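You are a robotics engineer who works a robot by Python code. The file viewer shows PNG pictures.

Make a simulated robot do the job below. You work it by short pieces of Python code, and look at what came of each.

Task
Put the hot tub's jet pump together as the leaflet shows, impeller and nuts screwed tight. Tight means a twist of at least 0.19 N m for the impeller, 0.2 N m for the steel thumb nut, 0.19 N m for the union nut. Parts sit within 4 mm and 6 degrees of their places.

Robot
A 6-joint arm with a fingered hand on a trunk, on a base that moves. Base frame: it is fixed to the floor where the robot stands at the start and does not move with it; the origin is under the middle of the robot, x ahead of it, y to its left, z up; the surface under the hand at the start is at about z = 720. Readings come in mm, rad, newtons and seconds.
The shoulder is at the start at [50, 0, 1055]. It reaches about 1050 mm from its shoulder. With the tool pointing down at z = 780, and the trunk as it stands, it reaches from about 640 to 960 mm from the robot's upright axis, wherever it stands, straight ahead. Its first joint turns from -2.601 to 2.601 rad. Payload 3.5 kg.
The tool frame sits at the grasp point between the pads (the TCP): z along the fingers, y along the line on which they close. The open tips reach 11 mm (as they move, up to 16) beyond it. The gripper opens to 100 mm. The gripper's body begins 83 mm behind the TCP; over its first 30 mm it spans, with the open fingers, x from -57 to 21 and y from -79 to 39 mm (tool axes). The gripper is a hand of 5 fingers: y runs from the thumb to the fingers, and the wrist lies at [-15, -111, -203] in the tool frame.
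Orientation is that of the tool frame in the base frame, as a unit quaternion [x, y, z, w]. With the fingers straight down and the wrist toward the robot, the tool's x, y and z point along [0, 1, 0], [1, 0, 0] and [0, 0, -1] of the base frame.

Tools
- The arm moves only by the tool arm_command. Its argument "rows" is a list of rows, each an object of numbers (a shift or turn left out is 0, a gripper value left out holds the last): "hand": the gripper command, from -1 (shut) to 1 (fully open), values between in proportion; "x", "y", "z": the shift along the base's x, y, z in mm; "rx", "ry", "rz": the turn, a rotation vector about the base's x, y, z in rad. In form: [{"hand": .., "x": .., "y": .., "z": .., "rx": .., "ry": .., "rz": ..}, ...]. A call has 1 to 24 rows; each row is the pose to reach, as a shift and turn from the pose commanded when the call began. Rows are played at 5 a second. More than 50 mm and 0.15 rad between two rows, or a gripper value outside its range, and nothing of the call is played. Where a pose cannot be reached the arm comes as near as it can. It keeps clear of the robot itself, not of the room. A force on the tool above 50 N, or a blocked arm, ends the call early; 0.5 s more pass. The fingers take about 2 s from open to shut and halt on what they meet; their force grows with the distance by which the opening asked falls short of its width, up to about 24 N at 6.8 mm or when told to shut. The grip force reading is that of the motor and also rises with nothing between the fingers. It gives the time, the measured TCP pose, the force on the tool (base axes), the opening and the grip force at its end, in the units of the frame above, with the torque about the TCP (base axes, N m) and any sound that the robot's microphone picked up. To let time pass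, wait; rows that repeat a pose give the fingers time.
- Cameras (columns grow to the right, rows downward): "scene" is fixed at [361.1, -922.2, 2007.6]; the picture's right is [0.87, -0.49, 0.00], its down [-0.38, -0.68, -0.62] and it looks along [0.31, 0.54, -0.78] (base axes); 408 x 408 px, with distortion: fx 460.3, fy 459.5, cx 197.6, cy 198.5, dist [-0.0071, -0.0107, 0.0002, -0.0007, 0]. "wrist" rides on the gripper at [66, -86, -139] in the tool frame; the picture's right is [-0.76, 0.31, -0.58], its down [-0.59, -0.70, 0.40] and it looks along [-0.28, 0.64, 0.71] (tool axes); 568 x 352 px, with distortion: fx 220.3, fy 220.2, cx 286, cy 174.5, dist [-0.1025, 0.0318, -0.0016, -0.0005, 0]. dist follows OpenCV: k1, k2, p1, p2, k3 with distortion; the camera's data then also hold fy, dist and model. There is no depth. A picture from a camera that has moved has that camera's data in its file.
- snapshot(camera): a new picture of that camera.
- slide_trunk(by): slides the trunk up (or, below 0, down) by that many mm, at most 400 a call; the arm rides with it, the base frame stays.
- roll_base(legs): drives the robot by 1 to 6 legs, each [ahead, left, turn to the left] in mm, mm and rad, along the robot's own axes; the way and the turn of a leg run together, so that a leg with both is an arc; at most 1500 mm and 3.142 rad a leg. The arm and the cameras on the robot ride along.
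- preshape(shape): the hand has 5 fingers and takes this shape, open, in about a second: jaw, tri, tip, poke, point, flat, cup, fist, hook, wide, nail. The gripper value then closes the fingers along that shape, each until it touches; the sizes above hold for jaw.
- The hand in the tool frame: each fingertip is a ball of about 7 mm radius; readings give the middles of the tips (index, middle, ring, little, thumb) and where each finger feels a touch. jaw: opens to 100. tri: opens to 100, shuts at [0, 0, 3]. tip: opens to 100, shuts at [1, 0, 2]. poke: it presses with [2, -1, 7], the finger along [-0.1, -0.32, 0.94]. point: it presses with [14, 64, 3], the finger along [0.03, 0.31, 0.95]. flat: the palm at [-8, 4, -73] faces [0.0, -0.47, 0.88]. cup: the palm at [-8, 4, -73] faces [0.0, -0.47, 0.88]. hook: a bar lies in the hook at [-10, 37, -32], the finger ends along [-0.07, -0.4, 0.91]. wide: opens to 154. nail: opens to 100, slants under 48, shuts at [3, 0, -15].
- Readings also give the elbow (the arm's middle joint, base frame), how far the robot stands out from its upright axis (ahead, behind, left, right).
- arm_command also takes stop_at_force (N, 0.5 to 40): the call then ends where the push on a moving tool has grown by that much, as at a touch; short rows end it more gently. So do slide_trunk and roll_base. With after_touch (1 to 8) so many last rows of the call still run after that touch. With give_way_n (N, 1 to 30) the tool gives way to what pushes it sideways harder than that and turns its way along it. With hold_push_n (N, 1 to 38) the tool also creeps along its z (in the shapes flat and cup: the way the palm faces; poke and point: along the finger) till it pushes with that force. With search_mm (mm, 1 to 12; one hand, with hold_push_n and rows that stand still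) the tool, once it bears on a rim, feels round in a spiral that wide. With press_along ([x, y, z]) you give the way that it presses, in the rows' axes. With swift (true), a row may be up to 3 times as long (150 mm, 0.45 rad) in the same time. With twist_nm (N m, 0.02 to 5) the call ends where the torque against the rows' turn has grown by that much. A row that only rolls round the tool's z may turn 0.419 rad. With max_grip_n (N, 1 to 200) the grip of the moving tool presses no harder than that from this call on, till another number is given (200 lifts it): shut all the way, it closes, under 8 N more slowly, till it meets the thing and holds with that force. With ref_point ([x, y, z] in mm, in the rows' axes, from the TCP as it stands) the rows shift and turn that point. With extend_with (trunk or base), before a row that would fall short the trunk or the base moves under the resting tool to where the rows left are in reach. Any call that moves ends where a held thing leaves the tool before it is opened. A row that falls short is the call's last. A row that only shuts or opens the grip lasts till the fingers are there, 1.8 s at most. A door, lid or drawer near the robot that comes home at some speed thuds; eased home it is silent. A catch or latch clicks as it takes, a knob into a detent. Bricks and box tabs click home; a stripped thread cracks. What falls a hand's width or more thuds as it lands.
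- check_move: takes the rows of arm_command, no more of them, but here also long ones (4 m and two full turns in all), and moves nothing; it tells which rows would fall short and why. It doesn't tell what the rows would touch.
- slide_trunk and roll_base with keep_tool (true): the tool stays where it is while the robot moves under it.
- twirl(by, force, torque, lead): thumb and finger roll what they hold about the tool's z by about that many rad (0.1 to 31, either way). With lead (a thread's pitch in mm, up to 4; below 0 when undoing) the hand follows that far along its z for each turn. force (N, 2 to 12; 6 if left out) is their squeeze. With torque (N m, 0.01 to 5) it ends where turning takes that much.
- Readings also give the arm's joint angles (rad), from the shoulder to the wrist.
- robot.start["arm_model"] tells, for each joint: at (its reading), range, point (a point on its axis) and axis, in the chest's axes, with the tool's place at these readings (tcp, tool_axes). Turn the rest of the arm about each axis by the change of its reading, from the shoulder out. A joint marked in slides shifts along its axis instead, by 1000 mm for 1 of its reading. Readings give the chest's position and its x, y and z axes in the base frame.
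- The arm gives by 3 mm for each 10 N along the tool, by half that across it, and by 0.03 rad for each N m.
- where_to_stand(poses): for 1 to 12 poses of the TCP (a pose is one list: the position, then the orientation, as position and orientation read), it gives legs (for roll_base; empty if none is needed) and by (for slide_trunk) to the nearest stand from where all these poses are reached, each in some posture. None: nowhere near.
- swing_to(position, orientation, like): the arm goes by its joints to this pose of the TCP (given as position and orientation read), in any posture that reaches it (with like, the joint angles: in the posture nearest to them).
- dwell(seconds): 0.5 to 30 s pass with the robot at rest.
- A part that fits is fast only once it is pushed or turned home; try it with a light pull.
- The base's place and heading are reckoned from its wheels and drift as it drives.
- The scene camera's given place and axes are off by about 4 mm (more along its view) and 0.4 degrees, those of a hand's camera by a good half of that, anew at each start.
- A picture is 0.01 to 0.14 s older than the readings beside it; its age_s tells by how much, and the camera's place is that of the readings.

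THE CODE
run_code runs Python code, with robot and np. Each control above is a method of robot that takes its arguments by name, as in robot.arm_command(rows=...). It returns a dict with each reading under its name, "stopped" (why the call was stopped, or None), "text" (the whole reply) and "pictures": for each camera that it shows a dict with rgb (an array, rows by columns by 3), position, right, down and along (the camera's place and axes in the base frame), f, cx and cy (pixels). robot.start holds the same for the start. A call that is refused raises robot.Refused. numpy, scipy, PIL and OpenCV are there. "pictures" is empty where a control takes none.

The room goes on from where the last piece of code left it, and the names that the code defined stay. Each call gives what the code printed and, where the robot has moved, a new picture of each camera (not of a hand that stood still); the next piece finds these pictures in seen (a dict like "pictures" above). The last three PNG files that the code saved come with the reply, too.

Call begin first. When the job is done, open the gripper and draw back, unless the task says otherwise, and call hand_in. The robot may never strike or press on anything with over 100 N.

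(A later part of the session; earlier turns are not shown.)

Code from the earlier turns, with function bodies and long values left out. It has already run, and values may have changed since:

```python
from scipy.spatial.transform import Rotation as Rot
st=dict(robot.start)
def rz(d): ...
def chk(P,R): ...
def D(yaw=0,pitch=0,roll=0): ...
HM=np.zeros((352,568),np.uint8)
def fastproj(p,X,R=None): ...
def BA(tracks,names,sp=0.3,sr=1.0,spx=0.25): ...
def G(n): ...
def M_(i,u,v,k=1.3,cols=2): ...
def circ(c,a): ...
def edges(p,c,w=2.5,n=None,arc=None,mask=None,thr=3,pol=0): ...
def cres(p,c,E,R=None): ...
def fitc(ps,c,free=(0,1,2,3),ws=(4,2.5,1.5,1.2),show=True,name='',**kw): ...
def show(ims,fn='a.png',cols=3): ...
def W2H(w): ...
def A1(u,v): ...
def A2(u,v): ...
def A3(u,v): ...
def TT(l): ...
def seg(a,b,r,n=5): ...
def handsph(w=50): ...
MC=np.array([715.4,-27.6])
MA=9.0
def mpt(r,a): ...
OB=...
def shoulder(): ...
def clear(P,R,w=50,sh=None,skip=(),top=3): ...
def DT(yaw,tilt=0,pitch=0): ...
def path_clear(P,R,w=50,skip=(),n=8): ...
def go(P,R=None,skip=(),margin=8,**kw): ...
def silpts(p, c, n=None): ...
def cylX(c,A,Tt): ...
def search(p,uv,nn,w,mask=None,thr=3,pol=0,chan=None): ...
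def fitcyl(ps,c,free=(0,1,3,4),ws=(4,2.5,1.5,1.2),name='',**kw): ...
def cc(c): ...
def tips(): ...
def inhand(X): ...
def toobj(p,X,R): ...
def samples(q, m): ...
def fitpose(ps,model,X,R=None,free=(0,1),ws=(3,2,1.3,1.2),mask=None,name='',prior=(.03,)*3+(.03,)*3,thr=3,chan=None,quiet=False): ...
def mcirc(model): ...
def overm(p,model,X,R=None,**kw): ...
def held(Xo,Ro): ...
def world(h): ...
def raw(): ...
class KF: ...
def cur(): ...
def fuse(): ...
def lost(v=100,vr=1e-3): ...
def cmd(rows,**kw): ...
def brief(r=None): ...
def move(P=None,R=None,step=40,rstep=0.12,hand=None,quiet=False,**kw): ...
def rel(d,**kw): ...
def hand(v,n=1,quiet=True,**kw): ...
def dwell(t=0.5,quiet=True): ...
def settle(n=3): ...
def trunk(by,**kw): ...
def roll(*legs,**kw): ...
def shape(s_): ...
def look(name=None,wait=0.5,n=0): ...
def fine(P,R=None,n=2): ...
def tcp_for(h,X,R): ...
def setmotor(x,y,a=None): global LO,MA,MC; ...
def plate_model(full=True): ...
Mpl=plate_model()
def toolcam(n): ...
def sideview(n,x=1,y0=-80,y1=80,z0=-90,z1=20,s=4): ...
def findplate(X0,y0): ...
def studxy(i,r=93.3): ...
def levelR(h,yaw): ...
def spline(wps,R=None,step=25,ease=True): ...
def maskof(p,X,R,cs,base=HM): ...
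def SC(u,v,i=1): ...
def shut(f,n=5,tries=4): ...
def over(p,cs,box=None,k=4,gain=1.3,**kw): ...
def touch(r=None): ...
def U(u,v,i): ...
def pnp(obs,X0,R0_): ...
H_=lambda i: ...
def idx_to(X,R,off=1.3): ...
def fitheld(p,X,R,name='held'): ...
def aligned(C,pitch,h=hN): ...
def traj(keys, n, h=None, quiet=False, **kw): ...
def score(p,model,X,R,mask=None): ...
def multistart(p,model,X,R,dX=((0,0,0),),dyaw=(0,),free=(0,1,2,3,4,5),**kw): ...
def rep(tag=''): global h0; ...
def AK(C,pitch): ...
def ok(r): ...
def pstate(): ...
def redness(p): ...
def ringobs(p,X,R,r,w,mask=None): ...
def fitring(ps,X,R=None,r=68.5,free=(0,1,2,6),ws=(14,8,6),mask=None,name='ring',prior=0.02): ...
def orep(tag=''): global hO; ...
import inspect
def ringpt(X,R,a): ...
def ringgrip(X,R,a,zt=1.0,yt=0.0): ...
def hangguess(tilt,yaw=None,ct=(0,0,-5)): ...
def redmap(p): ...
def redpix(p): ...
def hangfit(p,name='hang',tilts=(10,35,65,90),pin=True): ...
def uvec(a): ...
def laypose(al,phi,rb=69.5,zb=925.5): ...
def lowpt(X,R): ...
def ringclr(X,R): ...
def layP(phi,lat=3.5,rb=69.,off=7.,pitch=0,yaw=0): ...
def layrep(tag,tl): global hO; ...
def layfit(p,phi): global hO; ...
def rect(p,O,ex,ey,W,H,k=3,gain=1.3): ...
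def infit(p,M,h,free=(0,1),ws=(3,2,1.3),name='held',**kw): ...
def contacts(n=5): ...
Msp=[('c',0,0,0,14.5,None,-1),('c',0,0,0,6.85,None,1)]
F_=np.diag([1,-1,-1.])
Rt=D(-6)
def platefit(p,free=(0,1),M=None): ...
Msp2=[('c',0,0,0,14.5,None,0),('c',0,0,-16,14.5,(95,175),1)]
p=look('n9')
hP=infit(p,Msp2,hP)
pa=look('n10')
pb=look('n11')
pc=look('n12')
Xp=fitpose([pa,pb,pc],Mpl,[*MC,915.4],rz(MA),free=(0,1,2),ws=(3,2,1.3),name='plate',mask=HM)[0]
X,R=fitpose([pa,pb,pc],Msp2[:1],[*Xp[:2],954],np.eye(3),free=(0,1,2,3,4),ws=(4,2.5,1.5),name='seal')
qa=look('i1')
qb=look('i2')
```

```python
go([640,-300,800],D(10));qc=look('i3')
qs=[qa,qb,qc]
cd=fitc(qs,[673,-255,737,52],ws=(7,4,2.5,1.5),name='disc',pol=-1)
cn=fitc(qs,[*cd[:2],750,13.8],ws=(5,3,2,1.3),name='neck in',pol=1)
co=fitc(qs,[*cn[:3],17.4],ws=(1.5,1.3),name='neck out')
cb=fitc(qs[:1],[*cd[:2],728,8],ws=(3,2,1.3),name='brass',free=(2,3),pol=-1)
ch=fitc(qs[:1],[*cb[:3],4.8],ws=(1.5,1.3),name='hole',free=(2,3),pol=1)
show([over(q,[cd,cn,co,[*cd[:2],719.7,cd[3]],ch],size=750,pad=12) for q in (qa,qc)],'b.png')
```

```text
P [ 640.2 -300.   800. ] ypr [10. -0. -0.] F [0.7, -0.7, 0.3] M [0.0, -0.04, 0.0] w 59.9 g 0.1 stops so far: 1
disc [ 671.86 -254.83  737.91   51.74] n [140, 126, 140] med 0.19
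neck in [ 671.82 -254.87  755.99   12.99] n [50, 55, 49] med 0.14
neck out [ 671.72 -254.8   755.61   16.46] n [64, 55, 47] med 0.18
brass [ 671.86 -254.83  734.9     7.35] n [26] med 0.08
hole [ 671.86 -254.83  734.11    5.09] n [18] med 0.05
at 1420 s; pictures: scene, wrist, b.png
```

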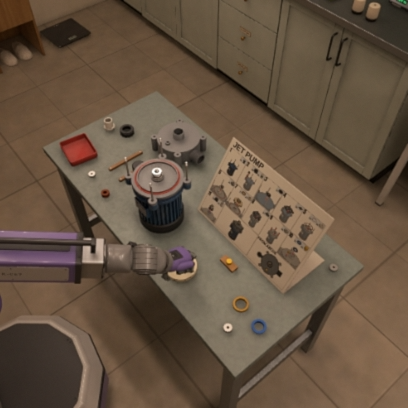

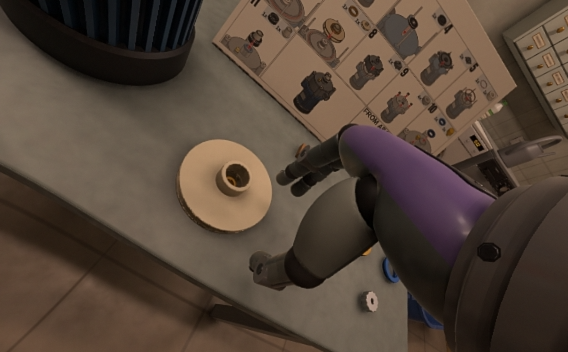

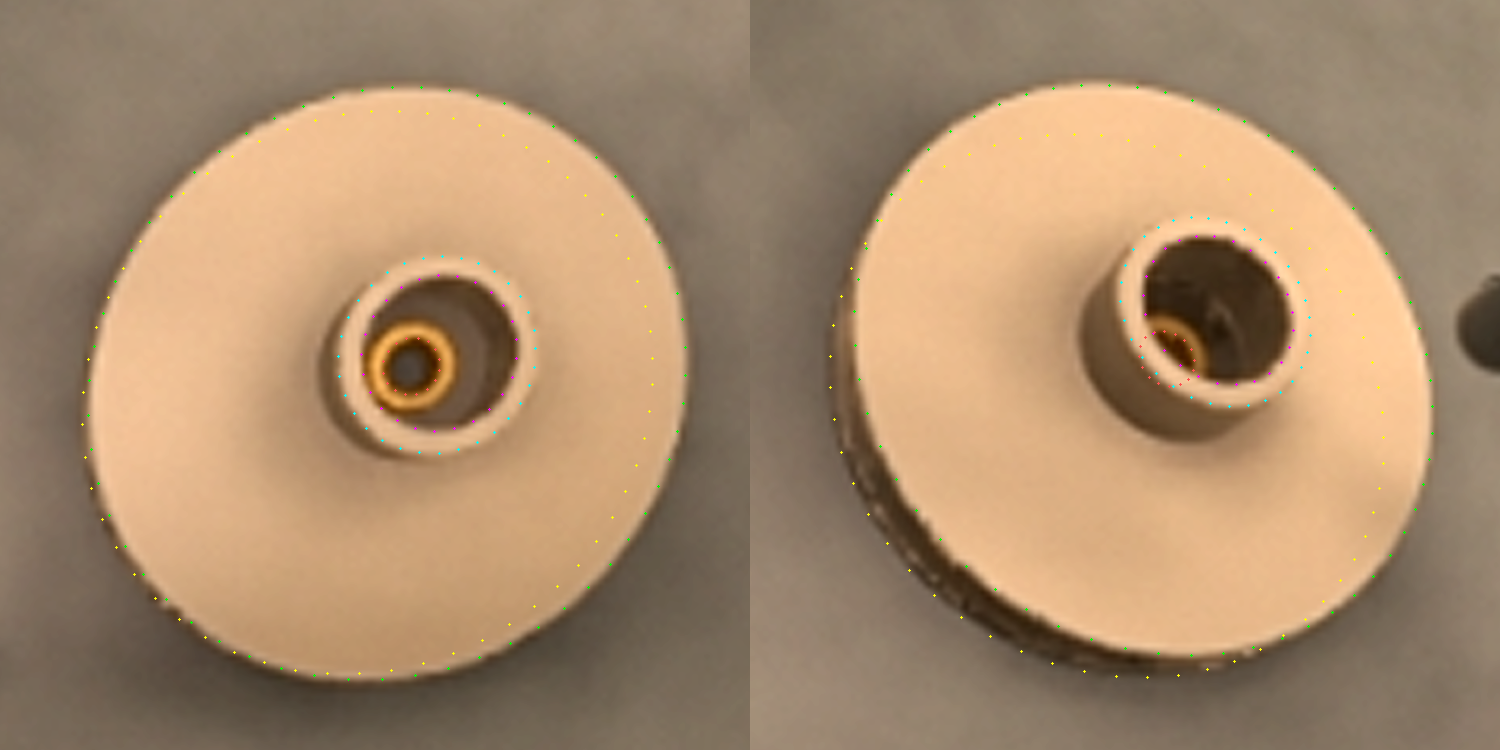

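```python
Mim=[('c',0,0,0,51.8,None,-1),('c',0,0,18,13.0,None,1),('c',0,0,18,16.5,None,0)]
Xi=np.array([671.8,-254.85,737.8]);Rt=D(-6)
hand(W2H(46),2)
go([672.6,-254.9,775],Rt,skip=('imp',));
r=move([672.6,-254.9,750.0],Rt,step=5,stop_at_force=4)
F0=np.array(dwell(1,False)['mean force'])
r=shut(14);print(np.array(st['fingertips'])[[0,1,4]])
r=rel([0,0,12],step=3)
F1=np.array(dwell(1,False)['mean force']);print(F1-F0)
p=look('i4');cxy=contacts(3)
hI=held(Xi+[0,0,12],np.eye(3));hI=infit(p,Mim,hI,mask=HM);h2=infit(p,Mim,hI,free=(0,1,2,3,4),mask=HM)
show([overm(p,Mim,*world(h2),size=800,pad=10)],'b.png')
```

```text
P [ 672.9 -255.   775.2] ypr [-5.9  0.   0. ] F [-0.1, -0.5, -0.9] M [0.02, 0.0, 0.01] w 46.6 g 0.0 stops so far: 1
P [ 672.4 -254.9  749.8] ypr [-6. -0.  0.] F [-0.1, 0.6, 0.0] M [-0.02, 0.01, 0.01] w 46.6 g 0.1 stops so far: 1
P [ 672.2 -255.   749.8] ypr [-5.9 -0.   0. ] F [-0.8, -0.1, -0.5] M [0.01, -0.05, 0.02] w 46.6 g 0.1 mean force: [0.07, -0.05, -0.07] | stops so far: 1
P [ 672.2 -255.   749.8] ypr [-5.9 -0.   0. ] F [0.1, 0.3, 0.0] M [0.0, -0.02, -0.01] w 27.6 g 13.2 mean force: [0.04, 0.07, -0.08] | touch: [[7.0, 13.0, 2.5], [-8.3, 13.7, 4.9], -, -, [-1.3, -19.5, 2.6]] | stops so far: 1
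[[  9.2  18.5   2.6]
 [ -9.   18.    3.8]
 [  0.8 -23.7   3.5]]
P [ 672.3 -254.9  761.8] ypr [-5.9 -0.   0. ] F [1.0, -0.2, -1.1] M [-0.02, 0.0, 0.0] w 27.0 g 14.4 touch: [[7.4, 13.4, 3.2], [-6.5, 12.9, 3.1], -, -, [-1.2, -18.7, 2.6]] | stops so far: 1
P [ 672.4 -254.8  761.9] ypr [-5.9 -0.   0. ] F [-0.6, -0.5, -0.3] M [0.0, 0.0, 0.02] w 26.6 g 14.6 mean force: [-0.05, 0.07, -1.11] | touch: [[7.4, 12.2, 2.9], [-7.7, 12.7, 4.6], -, -, [-0.9, -19.7, 2.8]] | stops so far: 1
[-0.12  0.12 -1.04]
contacts [[7.3, 13.1, 3.6], [-7.7, 13.6, 3.2], [-0.9, -19.1, 3.3]] centre [-0.76 -1.98] r 17.09
held [-1.22 -1.99 12.08] axis [0. 0.]
held [-0.85 -2.22 12.14] axis [-1.7  0.1]
at 1432 s; pictures: scene, wrist, b.png
```

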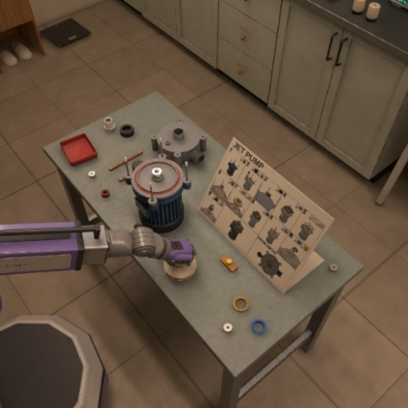

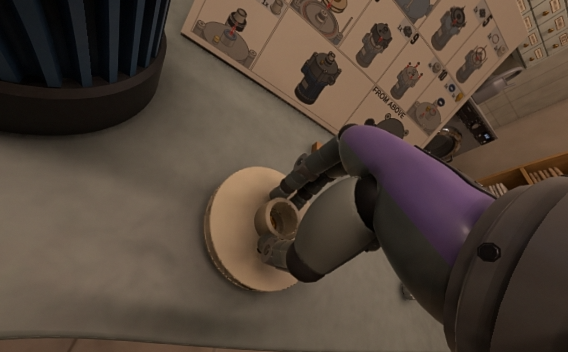

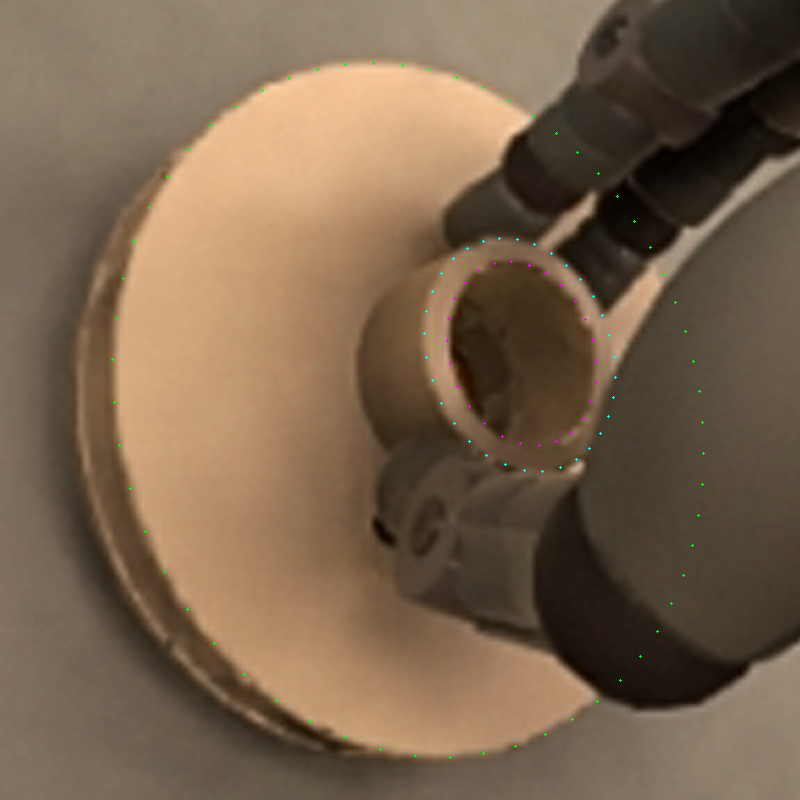

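```python
hI=h2
r=spline([[680,-255,900],[700,-240,1055]],step=20);assert not r['stopped']
r=spline([tcp_for(hI,[*MC,1043],Rt)],step=16);assert not r['stopped']
p=look('i5');cxy=contacts(3);hI=infit(p,Mim,hI,free=(0,1,2,3,4),mask=HM);Xp=platefit(p);print(world(hI))
show([overm(p,Mpl,Xp,rz(MA),size=800,pad=10)],'b.png')
```

```text
P [ 700.1 -239.7 1055.1] ypr [-5.8 -0.   0. ] F [-0.5, 0.3, -1.4] M [-0.02, -0.02, 0.02] w 27.2 g 13.7 touch: [[6.9, 13.1, 3.6], [-7.0, 13.1, 2.9], -, -, [0.5, -18.6, 2.7]] | stops so far: 1
P [ 719.5  -39.6 1055.1] ypr [-5.8 -0.   0. ] F [-0.1, 0.1, -1.3] M [0.01, 0.03, -0.01] w 26.7 g 13.8 touch: [[7.2, 12.5, 2.9], [-8.0, 13.2, 3.6], -, -, [-1.6, -19.0, 3.2]] | stops so far: 1
contacts [[7.1, 13.0, 2.9], [-7.1, 12.9, 3.0], [-0.8, -18.5, 3.0]] centre [ 0.1  -1.98] r 16.58
held [-1.11 -2.28 12.21] axis [-1.6  0.2]
plate X [717.53 -39.8  915.4 ] axis [0. 0.] yaw 8.5 n [133] med 0.21
(array([ 717.15,  -40.49, 1042.88]), array([[ 1.  , -0.  ,  0.  ],
       [ 0.  ,  1.  , -0.03],
       [-0.  ,  0.03,  1.  ]]))
at 1442 s; pictures: scene, wrist, b.png
```

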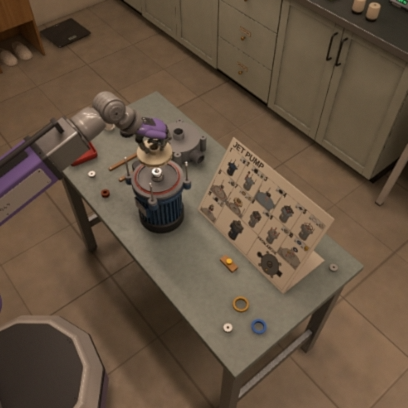

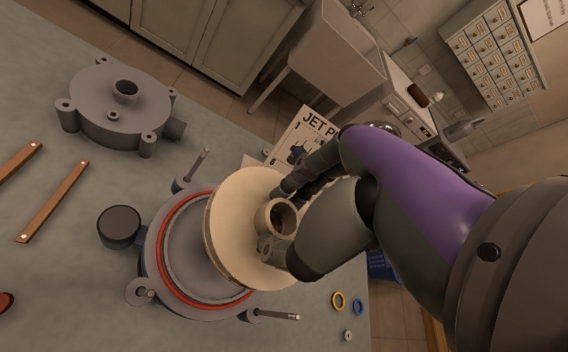

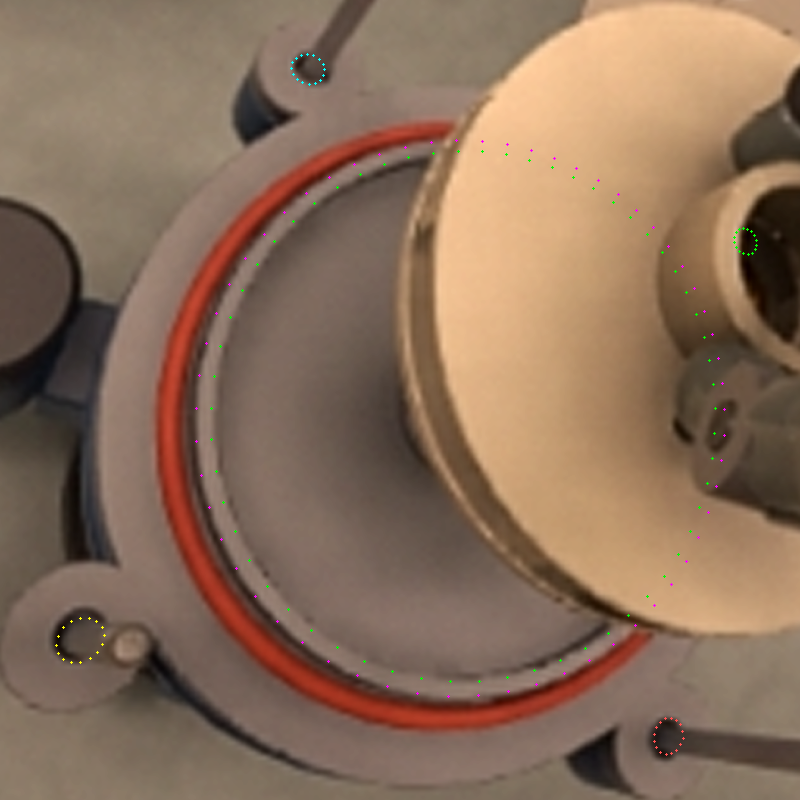

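```python
def toolR_level(h,yaw):
    # tool orientation with the held part's axis upright and the hand's yaw as asked
    Rt=D(yaw);a=Rt@h[1][:,2];v=np.cross(a,[0,0,1.]);return Rot.from_rotvec(v).as_matrix()@Rt
def axpt(h,dz): return (h[0]+h[1][:,2]*dz,h[1])
Rt=toolR_level(hI,-6)
go(tcp_for(hI,[717.6,-40.1,989],Rt),Rt,skip=('shaft',),step=12)
p=look('i6');hI=infit(p,Mim,hI,free=(0,1,2,3,4),mask=HM);Xp=platefit(p);X,R=world(hI);print(X,R[:2,2]*57.3,'bottom',X-18*R[:,2])
for yw in (80,60,-60,-80,-100):
    Ry=toolR_level(hI,yw);P=tcp_for(hI,[*MC,975],Ry);print(yw,clear(P,Ry,45,skip=('shaft',)),chk(P,Ry)['text'][:130].split('\n')[0])
show([overm(p,Mpl,Xp,rz(MA),size=800,pad=10)],'b.png')
```

```text
P [ 719.8  -38.7 1001.5] ypr [-6.  -0.3 -1.6] F [-0.6, 0.6, -0.9] M [-0.02, 0.02, 0.01] w 26.8 g 14.0 touch: [[6.9, 13.7, 3.0], [-7.3, 12.4, 3.2], -, -, [-1.8, -18.5, 3.1]] | stops so far: 1
held [-0.43 -2.35 12.2 ] axis [-1.2 -0.1]
plate X [718.03 -39.43 915.4 ] axis [0. 0.] yaw 8.5 n [113] med 0.24
[717.27 -39.19 989.58] [-0.31  0.51] bottom [717.36 -39.35 971.58]
80 ([(35, 'stud2', 'hand'), (46, 'stud0', 'hand'), (53, 'stud3', 'hand')], 'L', 637, 'wr', 89) would fall short: row 13 (row 13: the arm would meet the robot's body; short by 1.0 mm and 0.07 rad; the last pose is in reach wit
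60 ([(32, 'stud2', 'hand'), (45, 'stud0', 'hand'), (53, 'stud3', 'hand')], 'L', 601, 'wr', 78) every row is in reach
-60 ([(42, 'stud1', 'hand'), (44, 'stud2', 'hand'), (45, 'stud3', 'hand')], 'L', 610, 'wr', 88) every row is in reach
-80 ([(45, 'stud0', 'hand'), (48, 'stud2', 'hand'), (52, 'stud3', 'hand')], 'L', 647, 'wr', 100) every row is in reach
-100 ([(35, 'stud0', 'hand'), (46, 'stud2', 'hand'), (53, 'stud1', 'hand')], 'L', 684, 'wr', 111) every row is in reach
at 1444 s; pictures: scene, wrist, b.png
```

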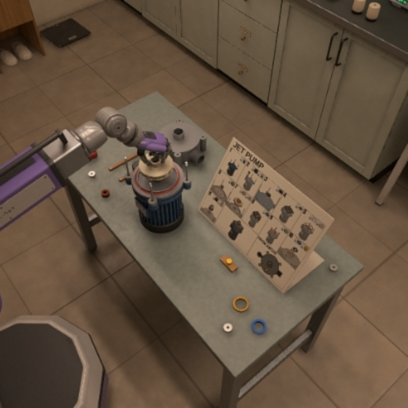

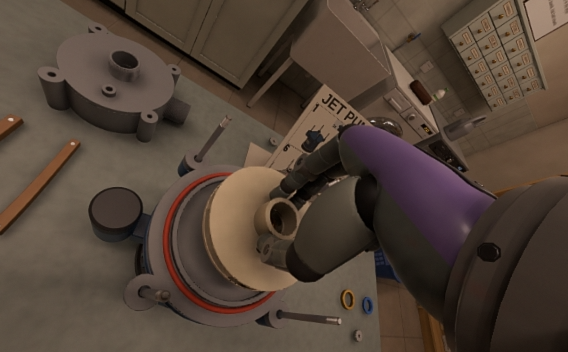

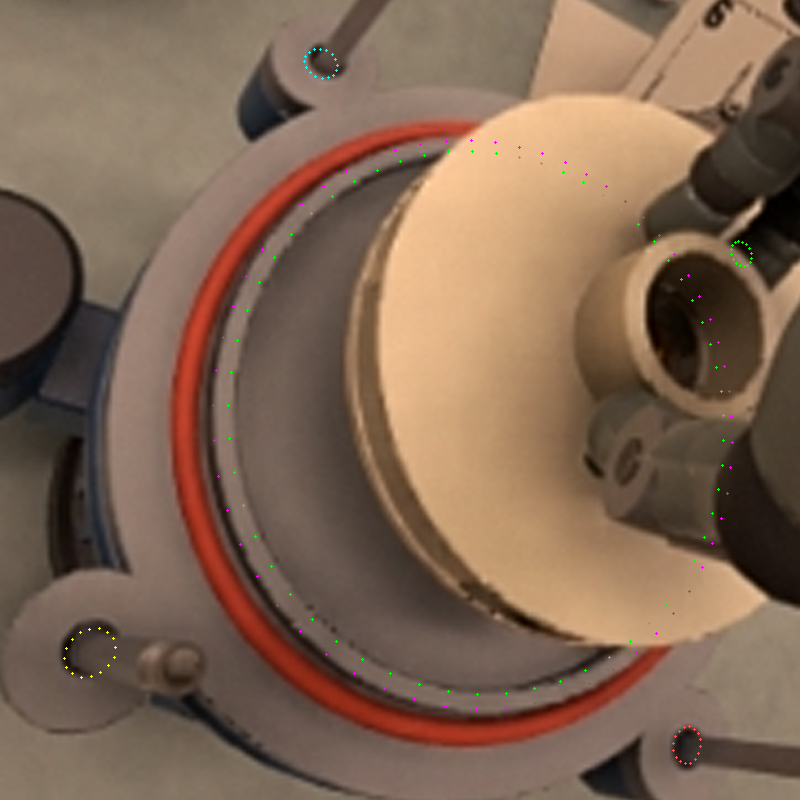

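```python
r=rel([.5,-.2,0],quiet=True)
r=rel([0,0,-16],step=1.5,stop_at_force=3)
dwell(.5,False)
p=look('i7');hI=infit(p,Mim,hI,free=(0,1,2,3,4),mask=HM);Xp=platefit(p);X,R=world(hI);print(X,R[:2,2]*57.3,'bottom',X-18*R[:,2]);print(r['text'][-300:])
show([overm(p,Mim,X,R,size=800,pad=10)],'b.png')
```

```text
P [719.9 -39.  989.4] ypr [-6.  -0.3 -1.7] F [-1.5, -1.5, -0.1] M [0.0, 0.05, -0.02] w 26.7 g 13.6 touch: [[7.0, 11.7, 3.0], [-8.0, 13.8, 2.9], -, -, [-1.0, -18.3, 3.2]] | stops so far: 1 | stopped in row 10: force
P [719.9 -39.  989.4] ypr [-6.  -0.3 -1.7] F [-1.4, -0.1, -0.7] M [0.03, 0.06, 0.01] w 26.7 g 14.1 mean force: [-1.25, -0.78, 0.02] | touch: [[7.1, 11.6, 3.1], [-7.4, 13.2, 3.8], -, -, [-0.4, -19.3, 2.3]] | stops so far: 1
held [-0.54 -2.65 11.98] axis [-1.2  0.2]
plate X [717.58 -39.12 915.4 ] axis [0. 0.] yaw 8.5 n [106] med 0.22
[717.26 -39.64 977.43] [-0.12  0.49] bottom [717.3  -39.8  959.43]
0.0]
chest position: [25.8, -127.5, 1120.9]
chest axes: [[0.9998, -0.0207, -0.0006], [0.0207, 0.9998, -0.0008], [0.0006, 0.0008, 1.0]]
stops so far: 1
stopped in row 10: the force on the tool changed by as much as was asked; the commanded pose now lies on the row's line, as far along as the tool got
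at 1448 s; pictures: scene, wrist, b.png
```

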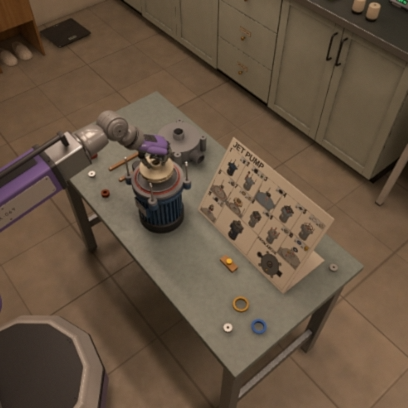

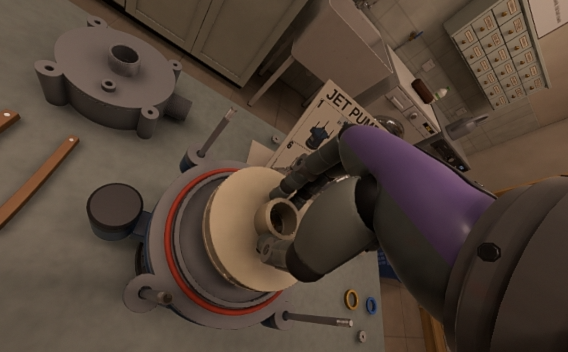

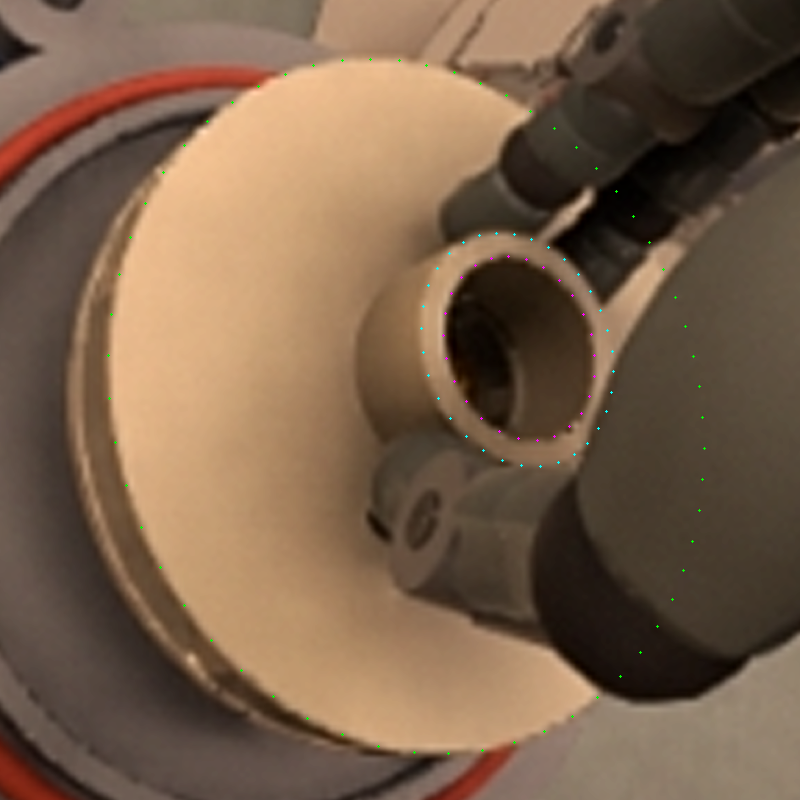

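```python
def ft(n=4):
    A=[]
    for i in range(n):
        r=dwell(.5);A.append([*r['mean force'],*r['moment']])
    a=np.mean(A,0);print('F',a[:3].round(2),'M',a[3:].round(3));return a
def yawof():
    R=cur()[1];return np.degrees(np.arctan2(R[1,1],R[0,1]))
def turn(deg,axis,dz=0,rate=0.1,quiet=False,**kw):
    P,R=cur();n=min(24,max(1,int(np.ceil(abs(np.radians(deg))/rate))));rows=[];d=np.array([P[0]-axis[0],P[1]-axis[1],0])
    for i in range(1,n+1):
        a=deg*i/n;e=rz(a)@d-d;rows.append(dict(x=e[0],y=e[1],z=dz*i/n,rz=np.radians(a)))
    r=cmd(rows,**kw)
    if not quiet: brief(r)
    return r
r=rel([-.3,-.2,0],quiet=True);a=ft(2)
AX=world(hI)[0][:2].copy();print(AX)
r=turn(-85,AX,hold_push_n=2,twist_nm=0.15);print(r['text'][-400:])
a=ft(3)
p=look('i8');hI=infit(p,Mim,hI,free=(0,1,2,3,4),mask=HM);X,R=world(hI);print(X,R[:2,2]*57.3,'bottom',X-18*R[:,2])
```

```text
F [ 0.74 -1.57 -0.05] M [ 0.02  0.04 -0.01]
[716.91 -40.01]
P [718.5 -42.6 989. ] ypr [-91.   -0.1  -1.5] F [0.1, -0.7, 0.0] M [-0.01, 0.0, 0.07] w 27.6 g 13.6 touch: [[6.3, 12.8, 3.9], [-7.4, 12.7, 3.7], -, -, [0.0, -19.4, 3.3]] | stops so far: 1
677, 0.0, 0.187, -0.634, -1.868, 1.751]
elbow: [613.8, 39.3, 1181.3]
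joints allow a turn about the tool's z of: [0.175, -2.793]
trunk travel left (down, up): [-617.0, 93.0]
robot x, y, heading: [27.1, -128.3, -0.02]
stands out: [778.0, 350.0, 318.0, 310.0]
chest position: [26.0, -127.3, 1120.9]
chest axes: [[0.9998, -0.0207, -0.0008], [0.0207, 0.9998, -0.001], [0.0008, 0.001, 1.0]]
stops so far: 1
F [-0.33 -1.13  0.14] M [ 0.   -0.01  0.04]
held [-0.2  -2.26 11.37] axis [-0.8  0.1]
[718.08 -40.34 977.64] [ 0.72 -0.08] bottom [717.85 -40.31 959.64]
at 1455 s; pictures: scene, wrist
```

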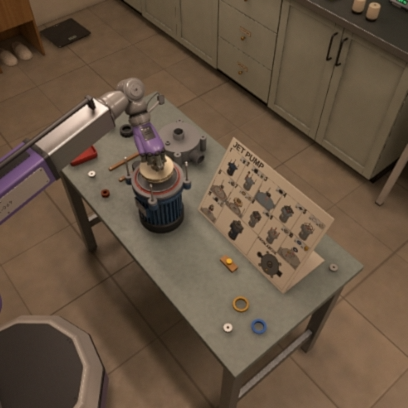

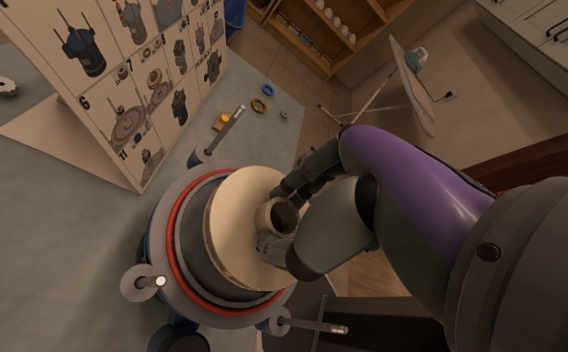

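```python
P0=cur()[0];r=rel([0,0,2.5],step=.7,stop_at_force=3.5);a=ft(2)
p=look('i9');h2=infit(p,Mim,hI,free=(0,1,2,3,4),mask=HM);X,R=world(h2);print(X,R[:2,2]*57.3)
r=move(P0);a=ft(1)
```

```text
P [718.6 -42.5 989.5] ypr [-91.   -0.1  -1.5] F [-0.1, -1.2, -3.1] M [-0.01, -0.01, -0.07] w 25.9 g 13.9 touch: [[8.0, 13.4, 3.6], [-6.3, 14.4, 3.0], -, -, [0.2, -18.0, 2.4]] | stops so far: 1 | stopped in row 4: force
F [-0.98 -0.75 -2.2 ] M [-0.01 -0.03 -0.04]
held [-0.2  -1.98 11.91] axis [-0.9  0.1]
[718.09 -40.52 977.6 ] [ 0.58 -0.06]
P [718.5 -42.5 989.2] ypr [-91.   -0.1  -1.5] F [2.9, -0.5, 0.1] M [-0.04, -0.03, -0.01] w 26.0 g 14.4 touch: [[7.0, 12.3, 4.0], [-7.0, 13.6, 3.0], -, -, [0.0, -18.4, 3.8]] | stops so far: 1
F [ 2.71  0.07 -0.12] M [-0.02 -0.01  0.  ]
at 1459 s; pictures: scene, wrist
```

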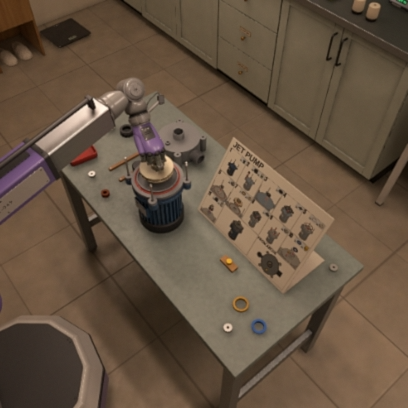

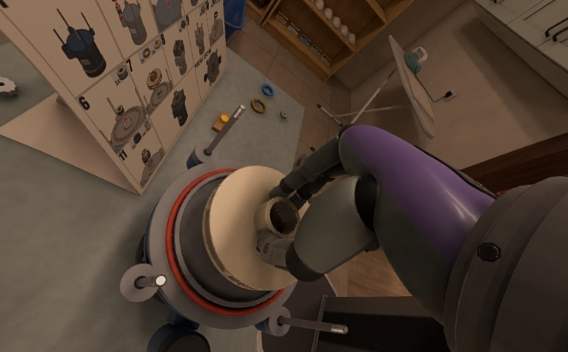

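```python
AX=np.array([717.8,-40.0]);zI=977.6;totI=85
def axP(ax,z,yaw,off=(-.3,-1.8)):
    R=D(yaw);return np.array([ax[0],ax[1],z])-R@np.array([off[0],off[1],0]),R
def back_to(ax,z,yaw,off=(-.3,-1.8),rate=0.3):
    # open hand: turn back about the axis to that yaw, upright
    P0,Rr=cur();y0=yawof();n=max(2,int(np.ceil(abs(np.radians(yaw-y0))/rate)));rows=[]
    for i in range(1,n+1):
        P,R=axP(ax,z,y0+(yaw-y0)*i/n,off);d=P-P0;b=Rot.from_matrix(R@Rr.T).as_rotvec();rows.append(dict(x=d[0],y=d[1],z=d[2],rx=b[0],ry=b[1],rz=b[2]))
    return cmd(rows)
def impz(tag):
    p=look(tag,wait=0);X,R=fitpose(p,Mim,[*AX,zI],np.eye(3),free=(0,1,2),ws=(3,2,1.3),mask=HM,name='imp');return X
hand(W2H(42),3,max_grip_n=200)
r=move(*axP(AX,zI+13,-91),quiet=True)
for k in range(2):
    r=back_to(AX,zI+13,60,rate=.14);X=impz('i10')
    r=shut(14,n=3);y0=yawof()
    r=turn(-150,AX,dz=-.5,rate=.12,twist_nm=.15);totI+=y0-yawof();X=impz('i11');print('total',totI)
    if r['stopped']: break
    hand(W2H(42),3,max_grip_n=200)
```

```text
imp X [717.19 -40.45 976.98] axis [0. 0.] yaw 0.0 n [175] med 0.18
P [717.9 -37.9 990.7] ypr [60. -0. -0.] F [-0.2, 1.1, 0.0] M [0.0, -0.05, -0.03] w 25.1 g 13.6 mean force: [0.04, 0.24, 0.22] | touch: [[7.8, 11.8, 4.5], [-8.5, 11.8, 3.9], -, -, [0.1, -20.3, 2.5]] | stops so far: 1
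P [718.8 -42.4 990.3] ypr [-89.9  -0.1  -0. ] F [-1.5, -2.4, 0.6] M [-0.01, 0.02, 0.04] w 24.7 g 13.8 touch: [[7.8, 11.6, 3.6], [-8.0, 12.8, 4.1], -, -, [-1.3, -19.6, 2.6]] | stops so far: 1
imp X [717.57 -39.59 976.5 ] axis [0. 0.] yaw 0.0 n [168] med 0.2
total 234.94085593382266
imp X [716.96 -40.82 977.13] axis [0. 0.] yaw 0.0 n [179] med 0.2
P [718.3 -38.1 990.6] ypr [59.9 -0.1  0.1] F [-0.9, 2.4, 0.0] M [0.03, -0.01, -0.02] w 23.3 g 14.2 mean force: [-0.11, 0.83, 0.06] | touch: [[8.3, 11.6, 4.0], [-8.4, 12.4, 4.2], -, -, [-1.0, -19.8, 3.3]] | stops so far: 1
P [718.3 -42.1 990. ] ypr [-90.1  -0.2   0. ] F [-1.7, -2.9, 0.2] M [-0.06, 0.02, 0.03] w 23.7 g 14.3 touch: [[7.2, 12.1, 3.8], [-7.5, 12.6, 4.1], -, -, [0.2, -18.6, 3.9]] | stops so far: 1
imp X [718.09 -39.28 976.83] axis [0. 0.] yaw 0.0 n [169] med 0.17
total 385.0228944433435
at 1488 s; pictures: scene, wrist
```

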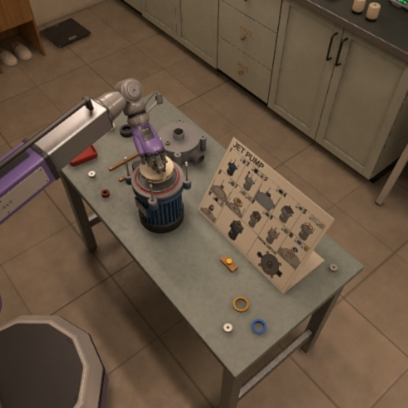

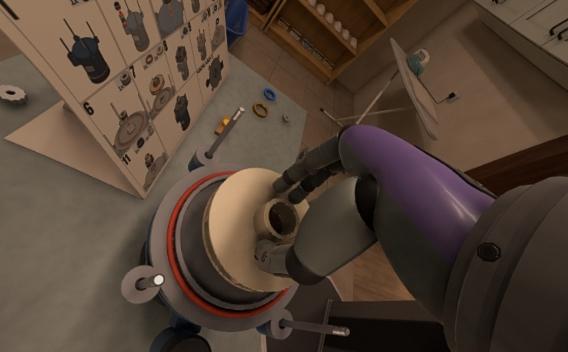

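```python
def relz(p):
    Xp=fitpose(p,Mpl,[*MC,915.4],rz(MA),free=(0,1),ws=(3,2,1.3),mask=HM,quiet=True)[0]
    X,R=fitpose(p,Mim,[*AX,zI],np.eye(3),free=(0,1,2,3,4),ws=(3,2,1.3),mask=HM,quiet=True)
    X2,_=fitpose(p,Mim,[*Xp[:2],X[2]],np.eye(3),free=(2,),ws=(3,2,1.3),mask=HM,quiet=True)
    print('plate',Xp[:2],'imp',X,(R[:2,2]*57.3).round(1),'z on axis',X2[2].round(2));return X
r=back_to(AX,zI+13,-6,rate=.14);p=look('i12')
for q in (G('i7'),p,G('i8'),G('i9'),G('i11')): relz(q)
show([over(q,[[*AX,zI,51.8]],size=750,pad=8,gain=1.8) for q in (G('i7'),p)],'b.png')
```

```text
plate [717.58 -39.12] imp [717.26 -39.65 977.43] [-0.1  0.5] z on axis 977.05
plate [716.97 -40.47] imp [716.67 -40.99 975.76] [-0.1  0.3] z on axis 975.34
plate [718.37 -40.09] imp [718.07 -40.36 977.6 ] [ 0.7 -0.1] z on axis 977.78
plate [718.39 -40.21] imp [718.09 -40.49 977.64] [ 0.6 -0. ] z on axis 977.85
plate [718.34 -39.06] imp [718.1  -39.17 977.27] [ 0.5 -0.1] z on axis 977.25
at 1491 s; pictures: scene, wrist, b.png
```

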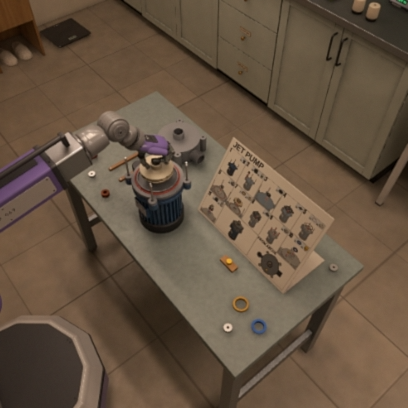

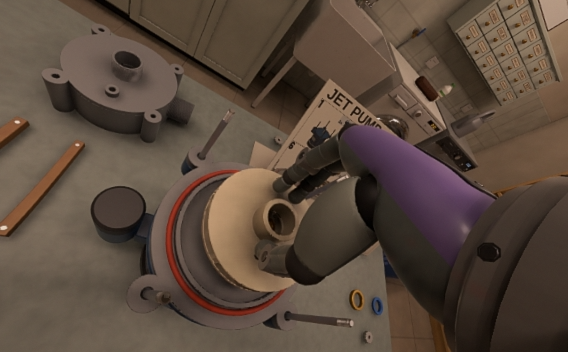

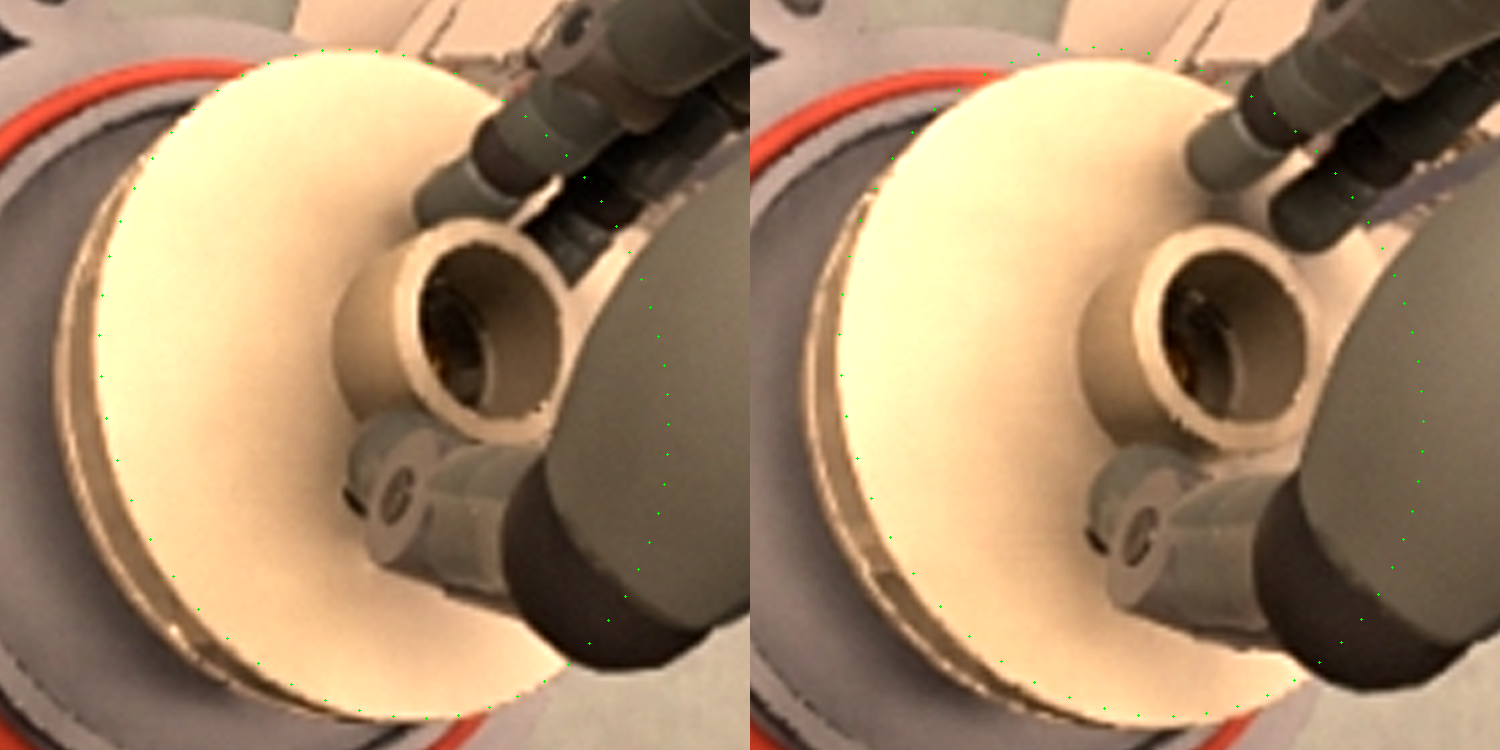

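```python
zI=976.2;AX=np.array([717.4,-40.3])
def strokeI(f=14,tw=.13,ya=60,yb=-90):
    global totI,zI
    r=back_to(AX,zI+13,ya,rate=.14)
    r=hand(-1,3,max_grip_n=f)
    if r['grip_force']<.7*f: r=hand(-1,3)
    y0=yawof();r=turn(yb-y0,AX,dz=-.5,rate=.12,twist_nm=tw);d=y0-yawof();totI+=d;zI-=1.25*d/360
    print('total',round(totI),'zI',round(zI,1));return r
for k in range(5):
    r=strokeI();X=impz('i11')
    if r['stopped']: print(r['text'][-300:]);break
    hand(W2H(42),3,max_grip_n=200)
```

```text
P [717.7 -43.1 989.1] ypr [-90.    0.2   0. ] F [-0.7, -3.1, -0.4] M [-0.03, -0.01, 0.02] w 23.4 g 14.1 touch: [[7.3, 11.8, 3.8], [-6.1, 12.8, 3.5], -, -, [0.0, -18.3, 2.7]] | stops so far: 1
total 535 zI 975.7
imp X [718.02 -39.98 975.89] axis [0. 0.] yaw 0.0 n [173] med 0.14
P [718.2 -42.  988. ] ypr [-90.  -0.  -0.] F [-2.0, -1.1, 0.6] M [-0.03, 0.0, 0.05] w 23.6 g 14.3 touch: [[6.2, 13.4, 3.8], [-6.0, 14.1, 3.8], -, -, [0.6, -18.4, 3.5]] | stops so far: 1
total 685 zI 975.2
imp X [718.15 -39.78 974.43] axis [0. 0.] yaw 0.0 n [168] med 0.18
P [717.3 -42.2 987.6] ypr [-90.1   0.1  -0.1] F [3.7, 0.0, 1.1] M [0.0, -0.03, 0.03] w 24.2 g 13.9 touch: [[6.4, 12.4, 3.9], [-5.7, 13.2, 3.8], -, -, [-0.3, -18.0, 2.7]] | stops so far: 1
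total 835 zI 974.6
imp X [717.64 -39.84 974.53] axis [0. 0.] yaw 0.0 n [172] med 0.17
P [717.7 -41.8 987.5] ypr [-90.    0.1   0.1] F [2.4, -1.8, -0.4] M [-0.1, -0.04, 0.0] w 22.6 g 14.1 touch: [[7.8, 12.9, 4.3], [-6.9, 14.3, 2.7], -, -, [-0.4, -18.1, 2.5]] | stops so far: 1
total 985 zI 974.1
imp X [717.71 -40.05 974.37] axis [0. 0.] yaw 0.0 n [167] med 0.24
P [716.9 -41.3 986.1] ypr [-90.   0.  -0.] F [1.5, -3.8, 0.1] M [-0.04, -0.02, 0.03] w 23.9 g 14.0 touch: [[6.8, 15.6, 3.7], [-7.5, 13.6, 4.0], -, -, [0.7, -17.5, 2.9]] | stops so far: 1
total 1135 zI 973.6
imp X [717.92 -40.45 973.02] axis [0. 0.] yaw 0.0 n [176] med 0.19
at 1554 s; pictures: scene, wrist
```

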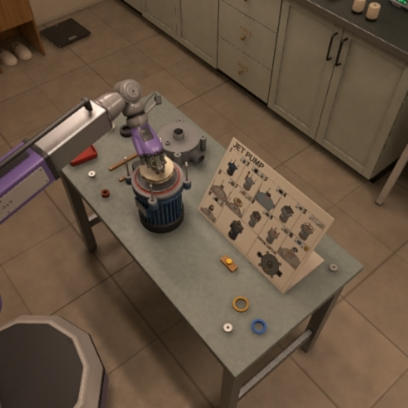

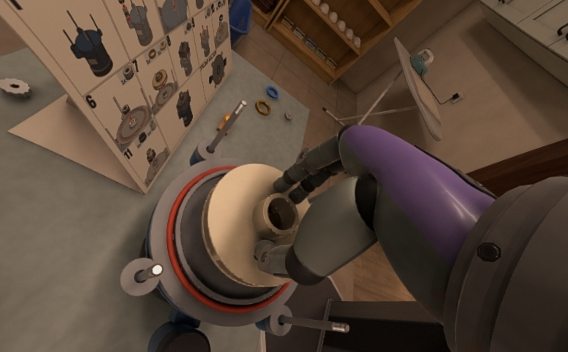

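```python
zI=973.2
for k in range(4):
    r=strokeI(f=18,tw=.13);a=ft(2);X=impz('i11')
    if r['stopped']: print(r['text'][-300:]);break
    hand(W2H(42),3,max_grip_n=200)
```

```text
P [718.2 -42.2 986.1] ypr [-90.   -0.    0.1] F [3.9, 0.4, -0.7] M [-0.03, -0.04, 0.03] w 22.3 g 17.6 touch: [[7.3, 12.4, 4.6], [-7.1, 13.3, 4.2], -, -, [-0.7, -18.4, 2.9]] | stops so far: 1
total 1285 zI 972.7
F [ 4.64 -0.16  0.3 ] M [ 0.01 -0.03  0.01]
imp X [718.23 -39.66 973.32] axis [0. 0.] yaw 0.0 n [168] med 0.18
P [718.3 -41.1 984.9] ypr [-90.    0.   -0.1] F [4.8, -0.8, -0.1] M [-0.02, -0.04, 0.14] w 22.9 g 18.2 touch: [[6.4, 14.0, 3.8], [-6.4, 14.5, 2.6], -, -, [-0.4, -16.6, 2.6]] | stops so far: 1
total 1435 zI 972.2
F [ 5.58 -0.53  0.01] M [-0.06 -0.03  0.1 ]
imp X [717.43 -40.   973.08] axis [0. 0.] yaw 0.0 n [161] med 0.17
P [716.9 -37.9 985.1] ypr [41.6  0.2  0.1] F [-0.2, 2.4, -0.1] M [0.01, -0.03, 0.2] w 21.3 g 18.4 touch: [[6.0, 11.9, 4.0], [-7.0, 14.3, 2.6], -, -, [-1.9, -18.9, 2.2]] | stops so far: 1 | stopped in row 4: the torque grew by the amount asked; the commanded pose is now the measured one
total 1454 zI 972.1
F [ 0.23  2.32 -0.08] M [0.01 0.02 0.2 ]
imp X [716.73 -41.2  973.25] axis [0. 0.] yaw 0.0 n [158] med 0.18
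1, -128.3, -0.02]
stands out: [748.0, 350.0, 318.0, 310.0]
chest position: [27.1, -127.4, 1121.0]
chest axes: [[0.9998, -0.0209, -0.0008], [0.0209, 0.9998, -0.001], [0.0008, 0.001, 1.0]]
stops so far: 1
stopped in row 4: the torque grew by the amount asked; the commanded pose is now the measured one
at 1591 s; pictures: scene, wrist
```

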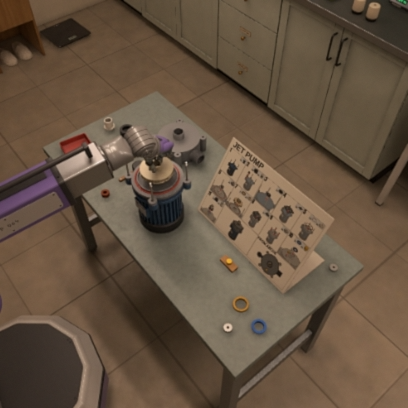

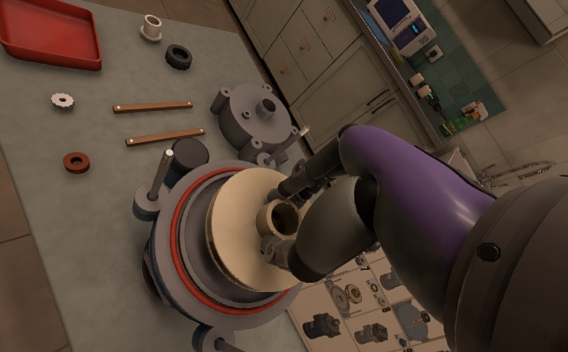

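```python
r=hand(-1,3,max_grip_n=200,quiet=False);a=ft(2)
for k in range(6):
    r=turn(-3,AX,rate=.02,quiet=True);a=ft(3);print(round(yawof(),1),st['grip_force'],touch())
    if a[5]>=.265: break
```

```text
P [717.  -38.2 985.1] ypr [41.8  0.1  0.1] F [1.5, 2.3, 0.5] M [0.03, 0.01, 0.28] w 20.3 g 23.9 mean force: [1.34, 2.05, 0.25] | touch: [[5.4, 13.2, 3.6], [-7.1, 15.2, 2.9], -, -, [-1.8, -19.6, 2.9]] | stops so far: 1
F [1.27 1.52 0.18] M [0.03 0.01 0.29]
F [1.89 1.73 0.1 ] M [0.01 0.   0.35]
38.9 23.8 [[4.9, 13.3, 4.3], [-7.6, 14.5, 3.3], -, -, [0.3, -19.3, 3.1]]
at 1595 s; pictures: scene, wrist
```

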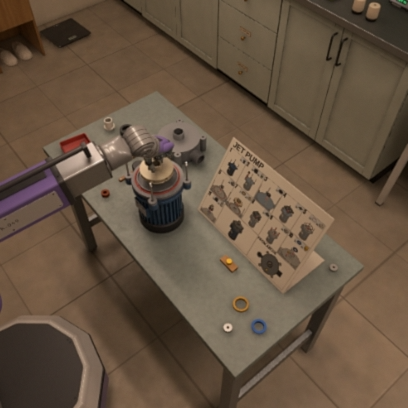

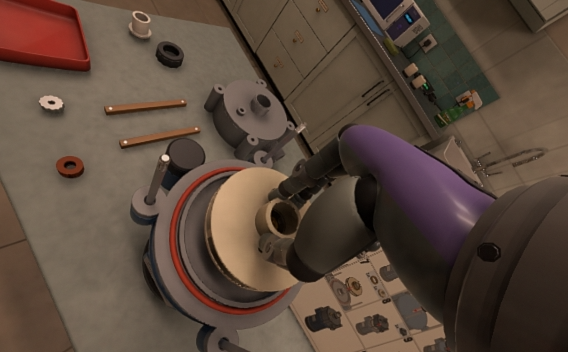

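```python
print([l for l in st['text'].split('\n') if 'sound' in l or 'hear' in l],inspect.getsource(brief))
hand(W2H(50),4,quiet=False)
r=rel([0,0,50],step=12,quiet=True)
OB['shaft']=(MC[0],MC[1],900,992,17);OB['impd']=(MC[0],MC[1],950,974,52);OB.pop('imp')
go([730,-60,1050],D(-15));pa=look('i13');relz(pa)
go([760,-400,1040],D(-25));hand(W2H(60),2)
go([770,-480,840],D(-28));qa=look('w1')
go([735,-480,790],D(-12));qb=look('w2')
show([over(q,[[772,-460,730,23]],size=750,pad=35) for q in (qa,qb)],'b.png')
```

```text
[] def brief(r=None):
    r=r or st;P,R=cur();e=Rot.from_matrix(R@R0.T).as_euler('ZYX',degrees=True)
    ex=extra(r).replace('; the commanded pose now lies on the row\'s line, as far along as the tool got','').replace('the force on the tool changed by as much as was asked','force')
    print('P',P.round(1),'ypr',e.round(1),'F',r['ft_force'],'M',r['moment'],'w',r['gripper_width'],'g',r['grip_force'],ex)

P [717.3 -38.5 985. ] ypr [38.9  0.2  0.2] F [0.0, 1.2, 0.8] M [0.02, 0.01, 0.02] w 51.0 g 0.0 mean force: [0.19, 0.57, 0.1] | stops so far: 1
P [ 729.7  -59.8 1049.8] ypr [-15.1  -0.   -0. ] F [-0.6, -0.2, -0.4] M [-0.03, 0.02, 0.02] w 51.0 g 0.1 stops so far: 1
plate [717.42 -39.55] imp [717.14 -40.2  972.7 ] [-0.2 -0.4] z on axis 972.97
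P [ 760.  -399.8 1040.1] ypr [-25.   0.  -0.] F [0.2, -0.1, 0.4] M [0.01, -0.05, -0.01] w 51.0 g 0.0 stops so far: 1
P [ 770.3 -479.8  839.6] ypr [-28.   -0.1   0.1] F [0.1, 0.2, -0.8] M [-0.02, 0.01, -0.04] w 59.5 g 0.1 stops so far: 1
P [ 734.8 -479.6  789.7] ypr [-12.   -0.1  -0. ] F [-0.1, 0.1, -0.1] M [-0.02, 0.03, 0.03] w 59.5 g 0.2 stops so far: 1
at 1608 s; pictures: scene, wrist, b.png
```

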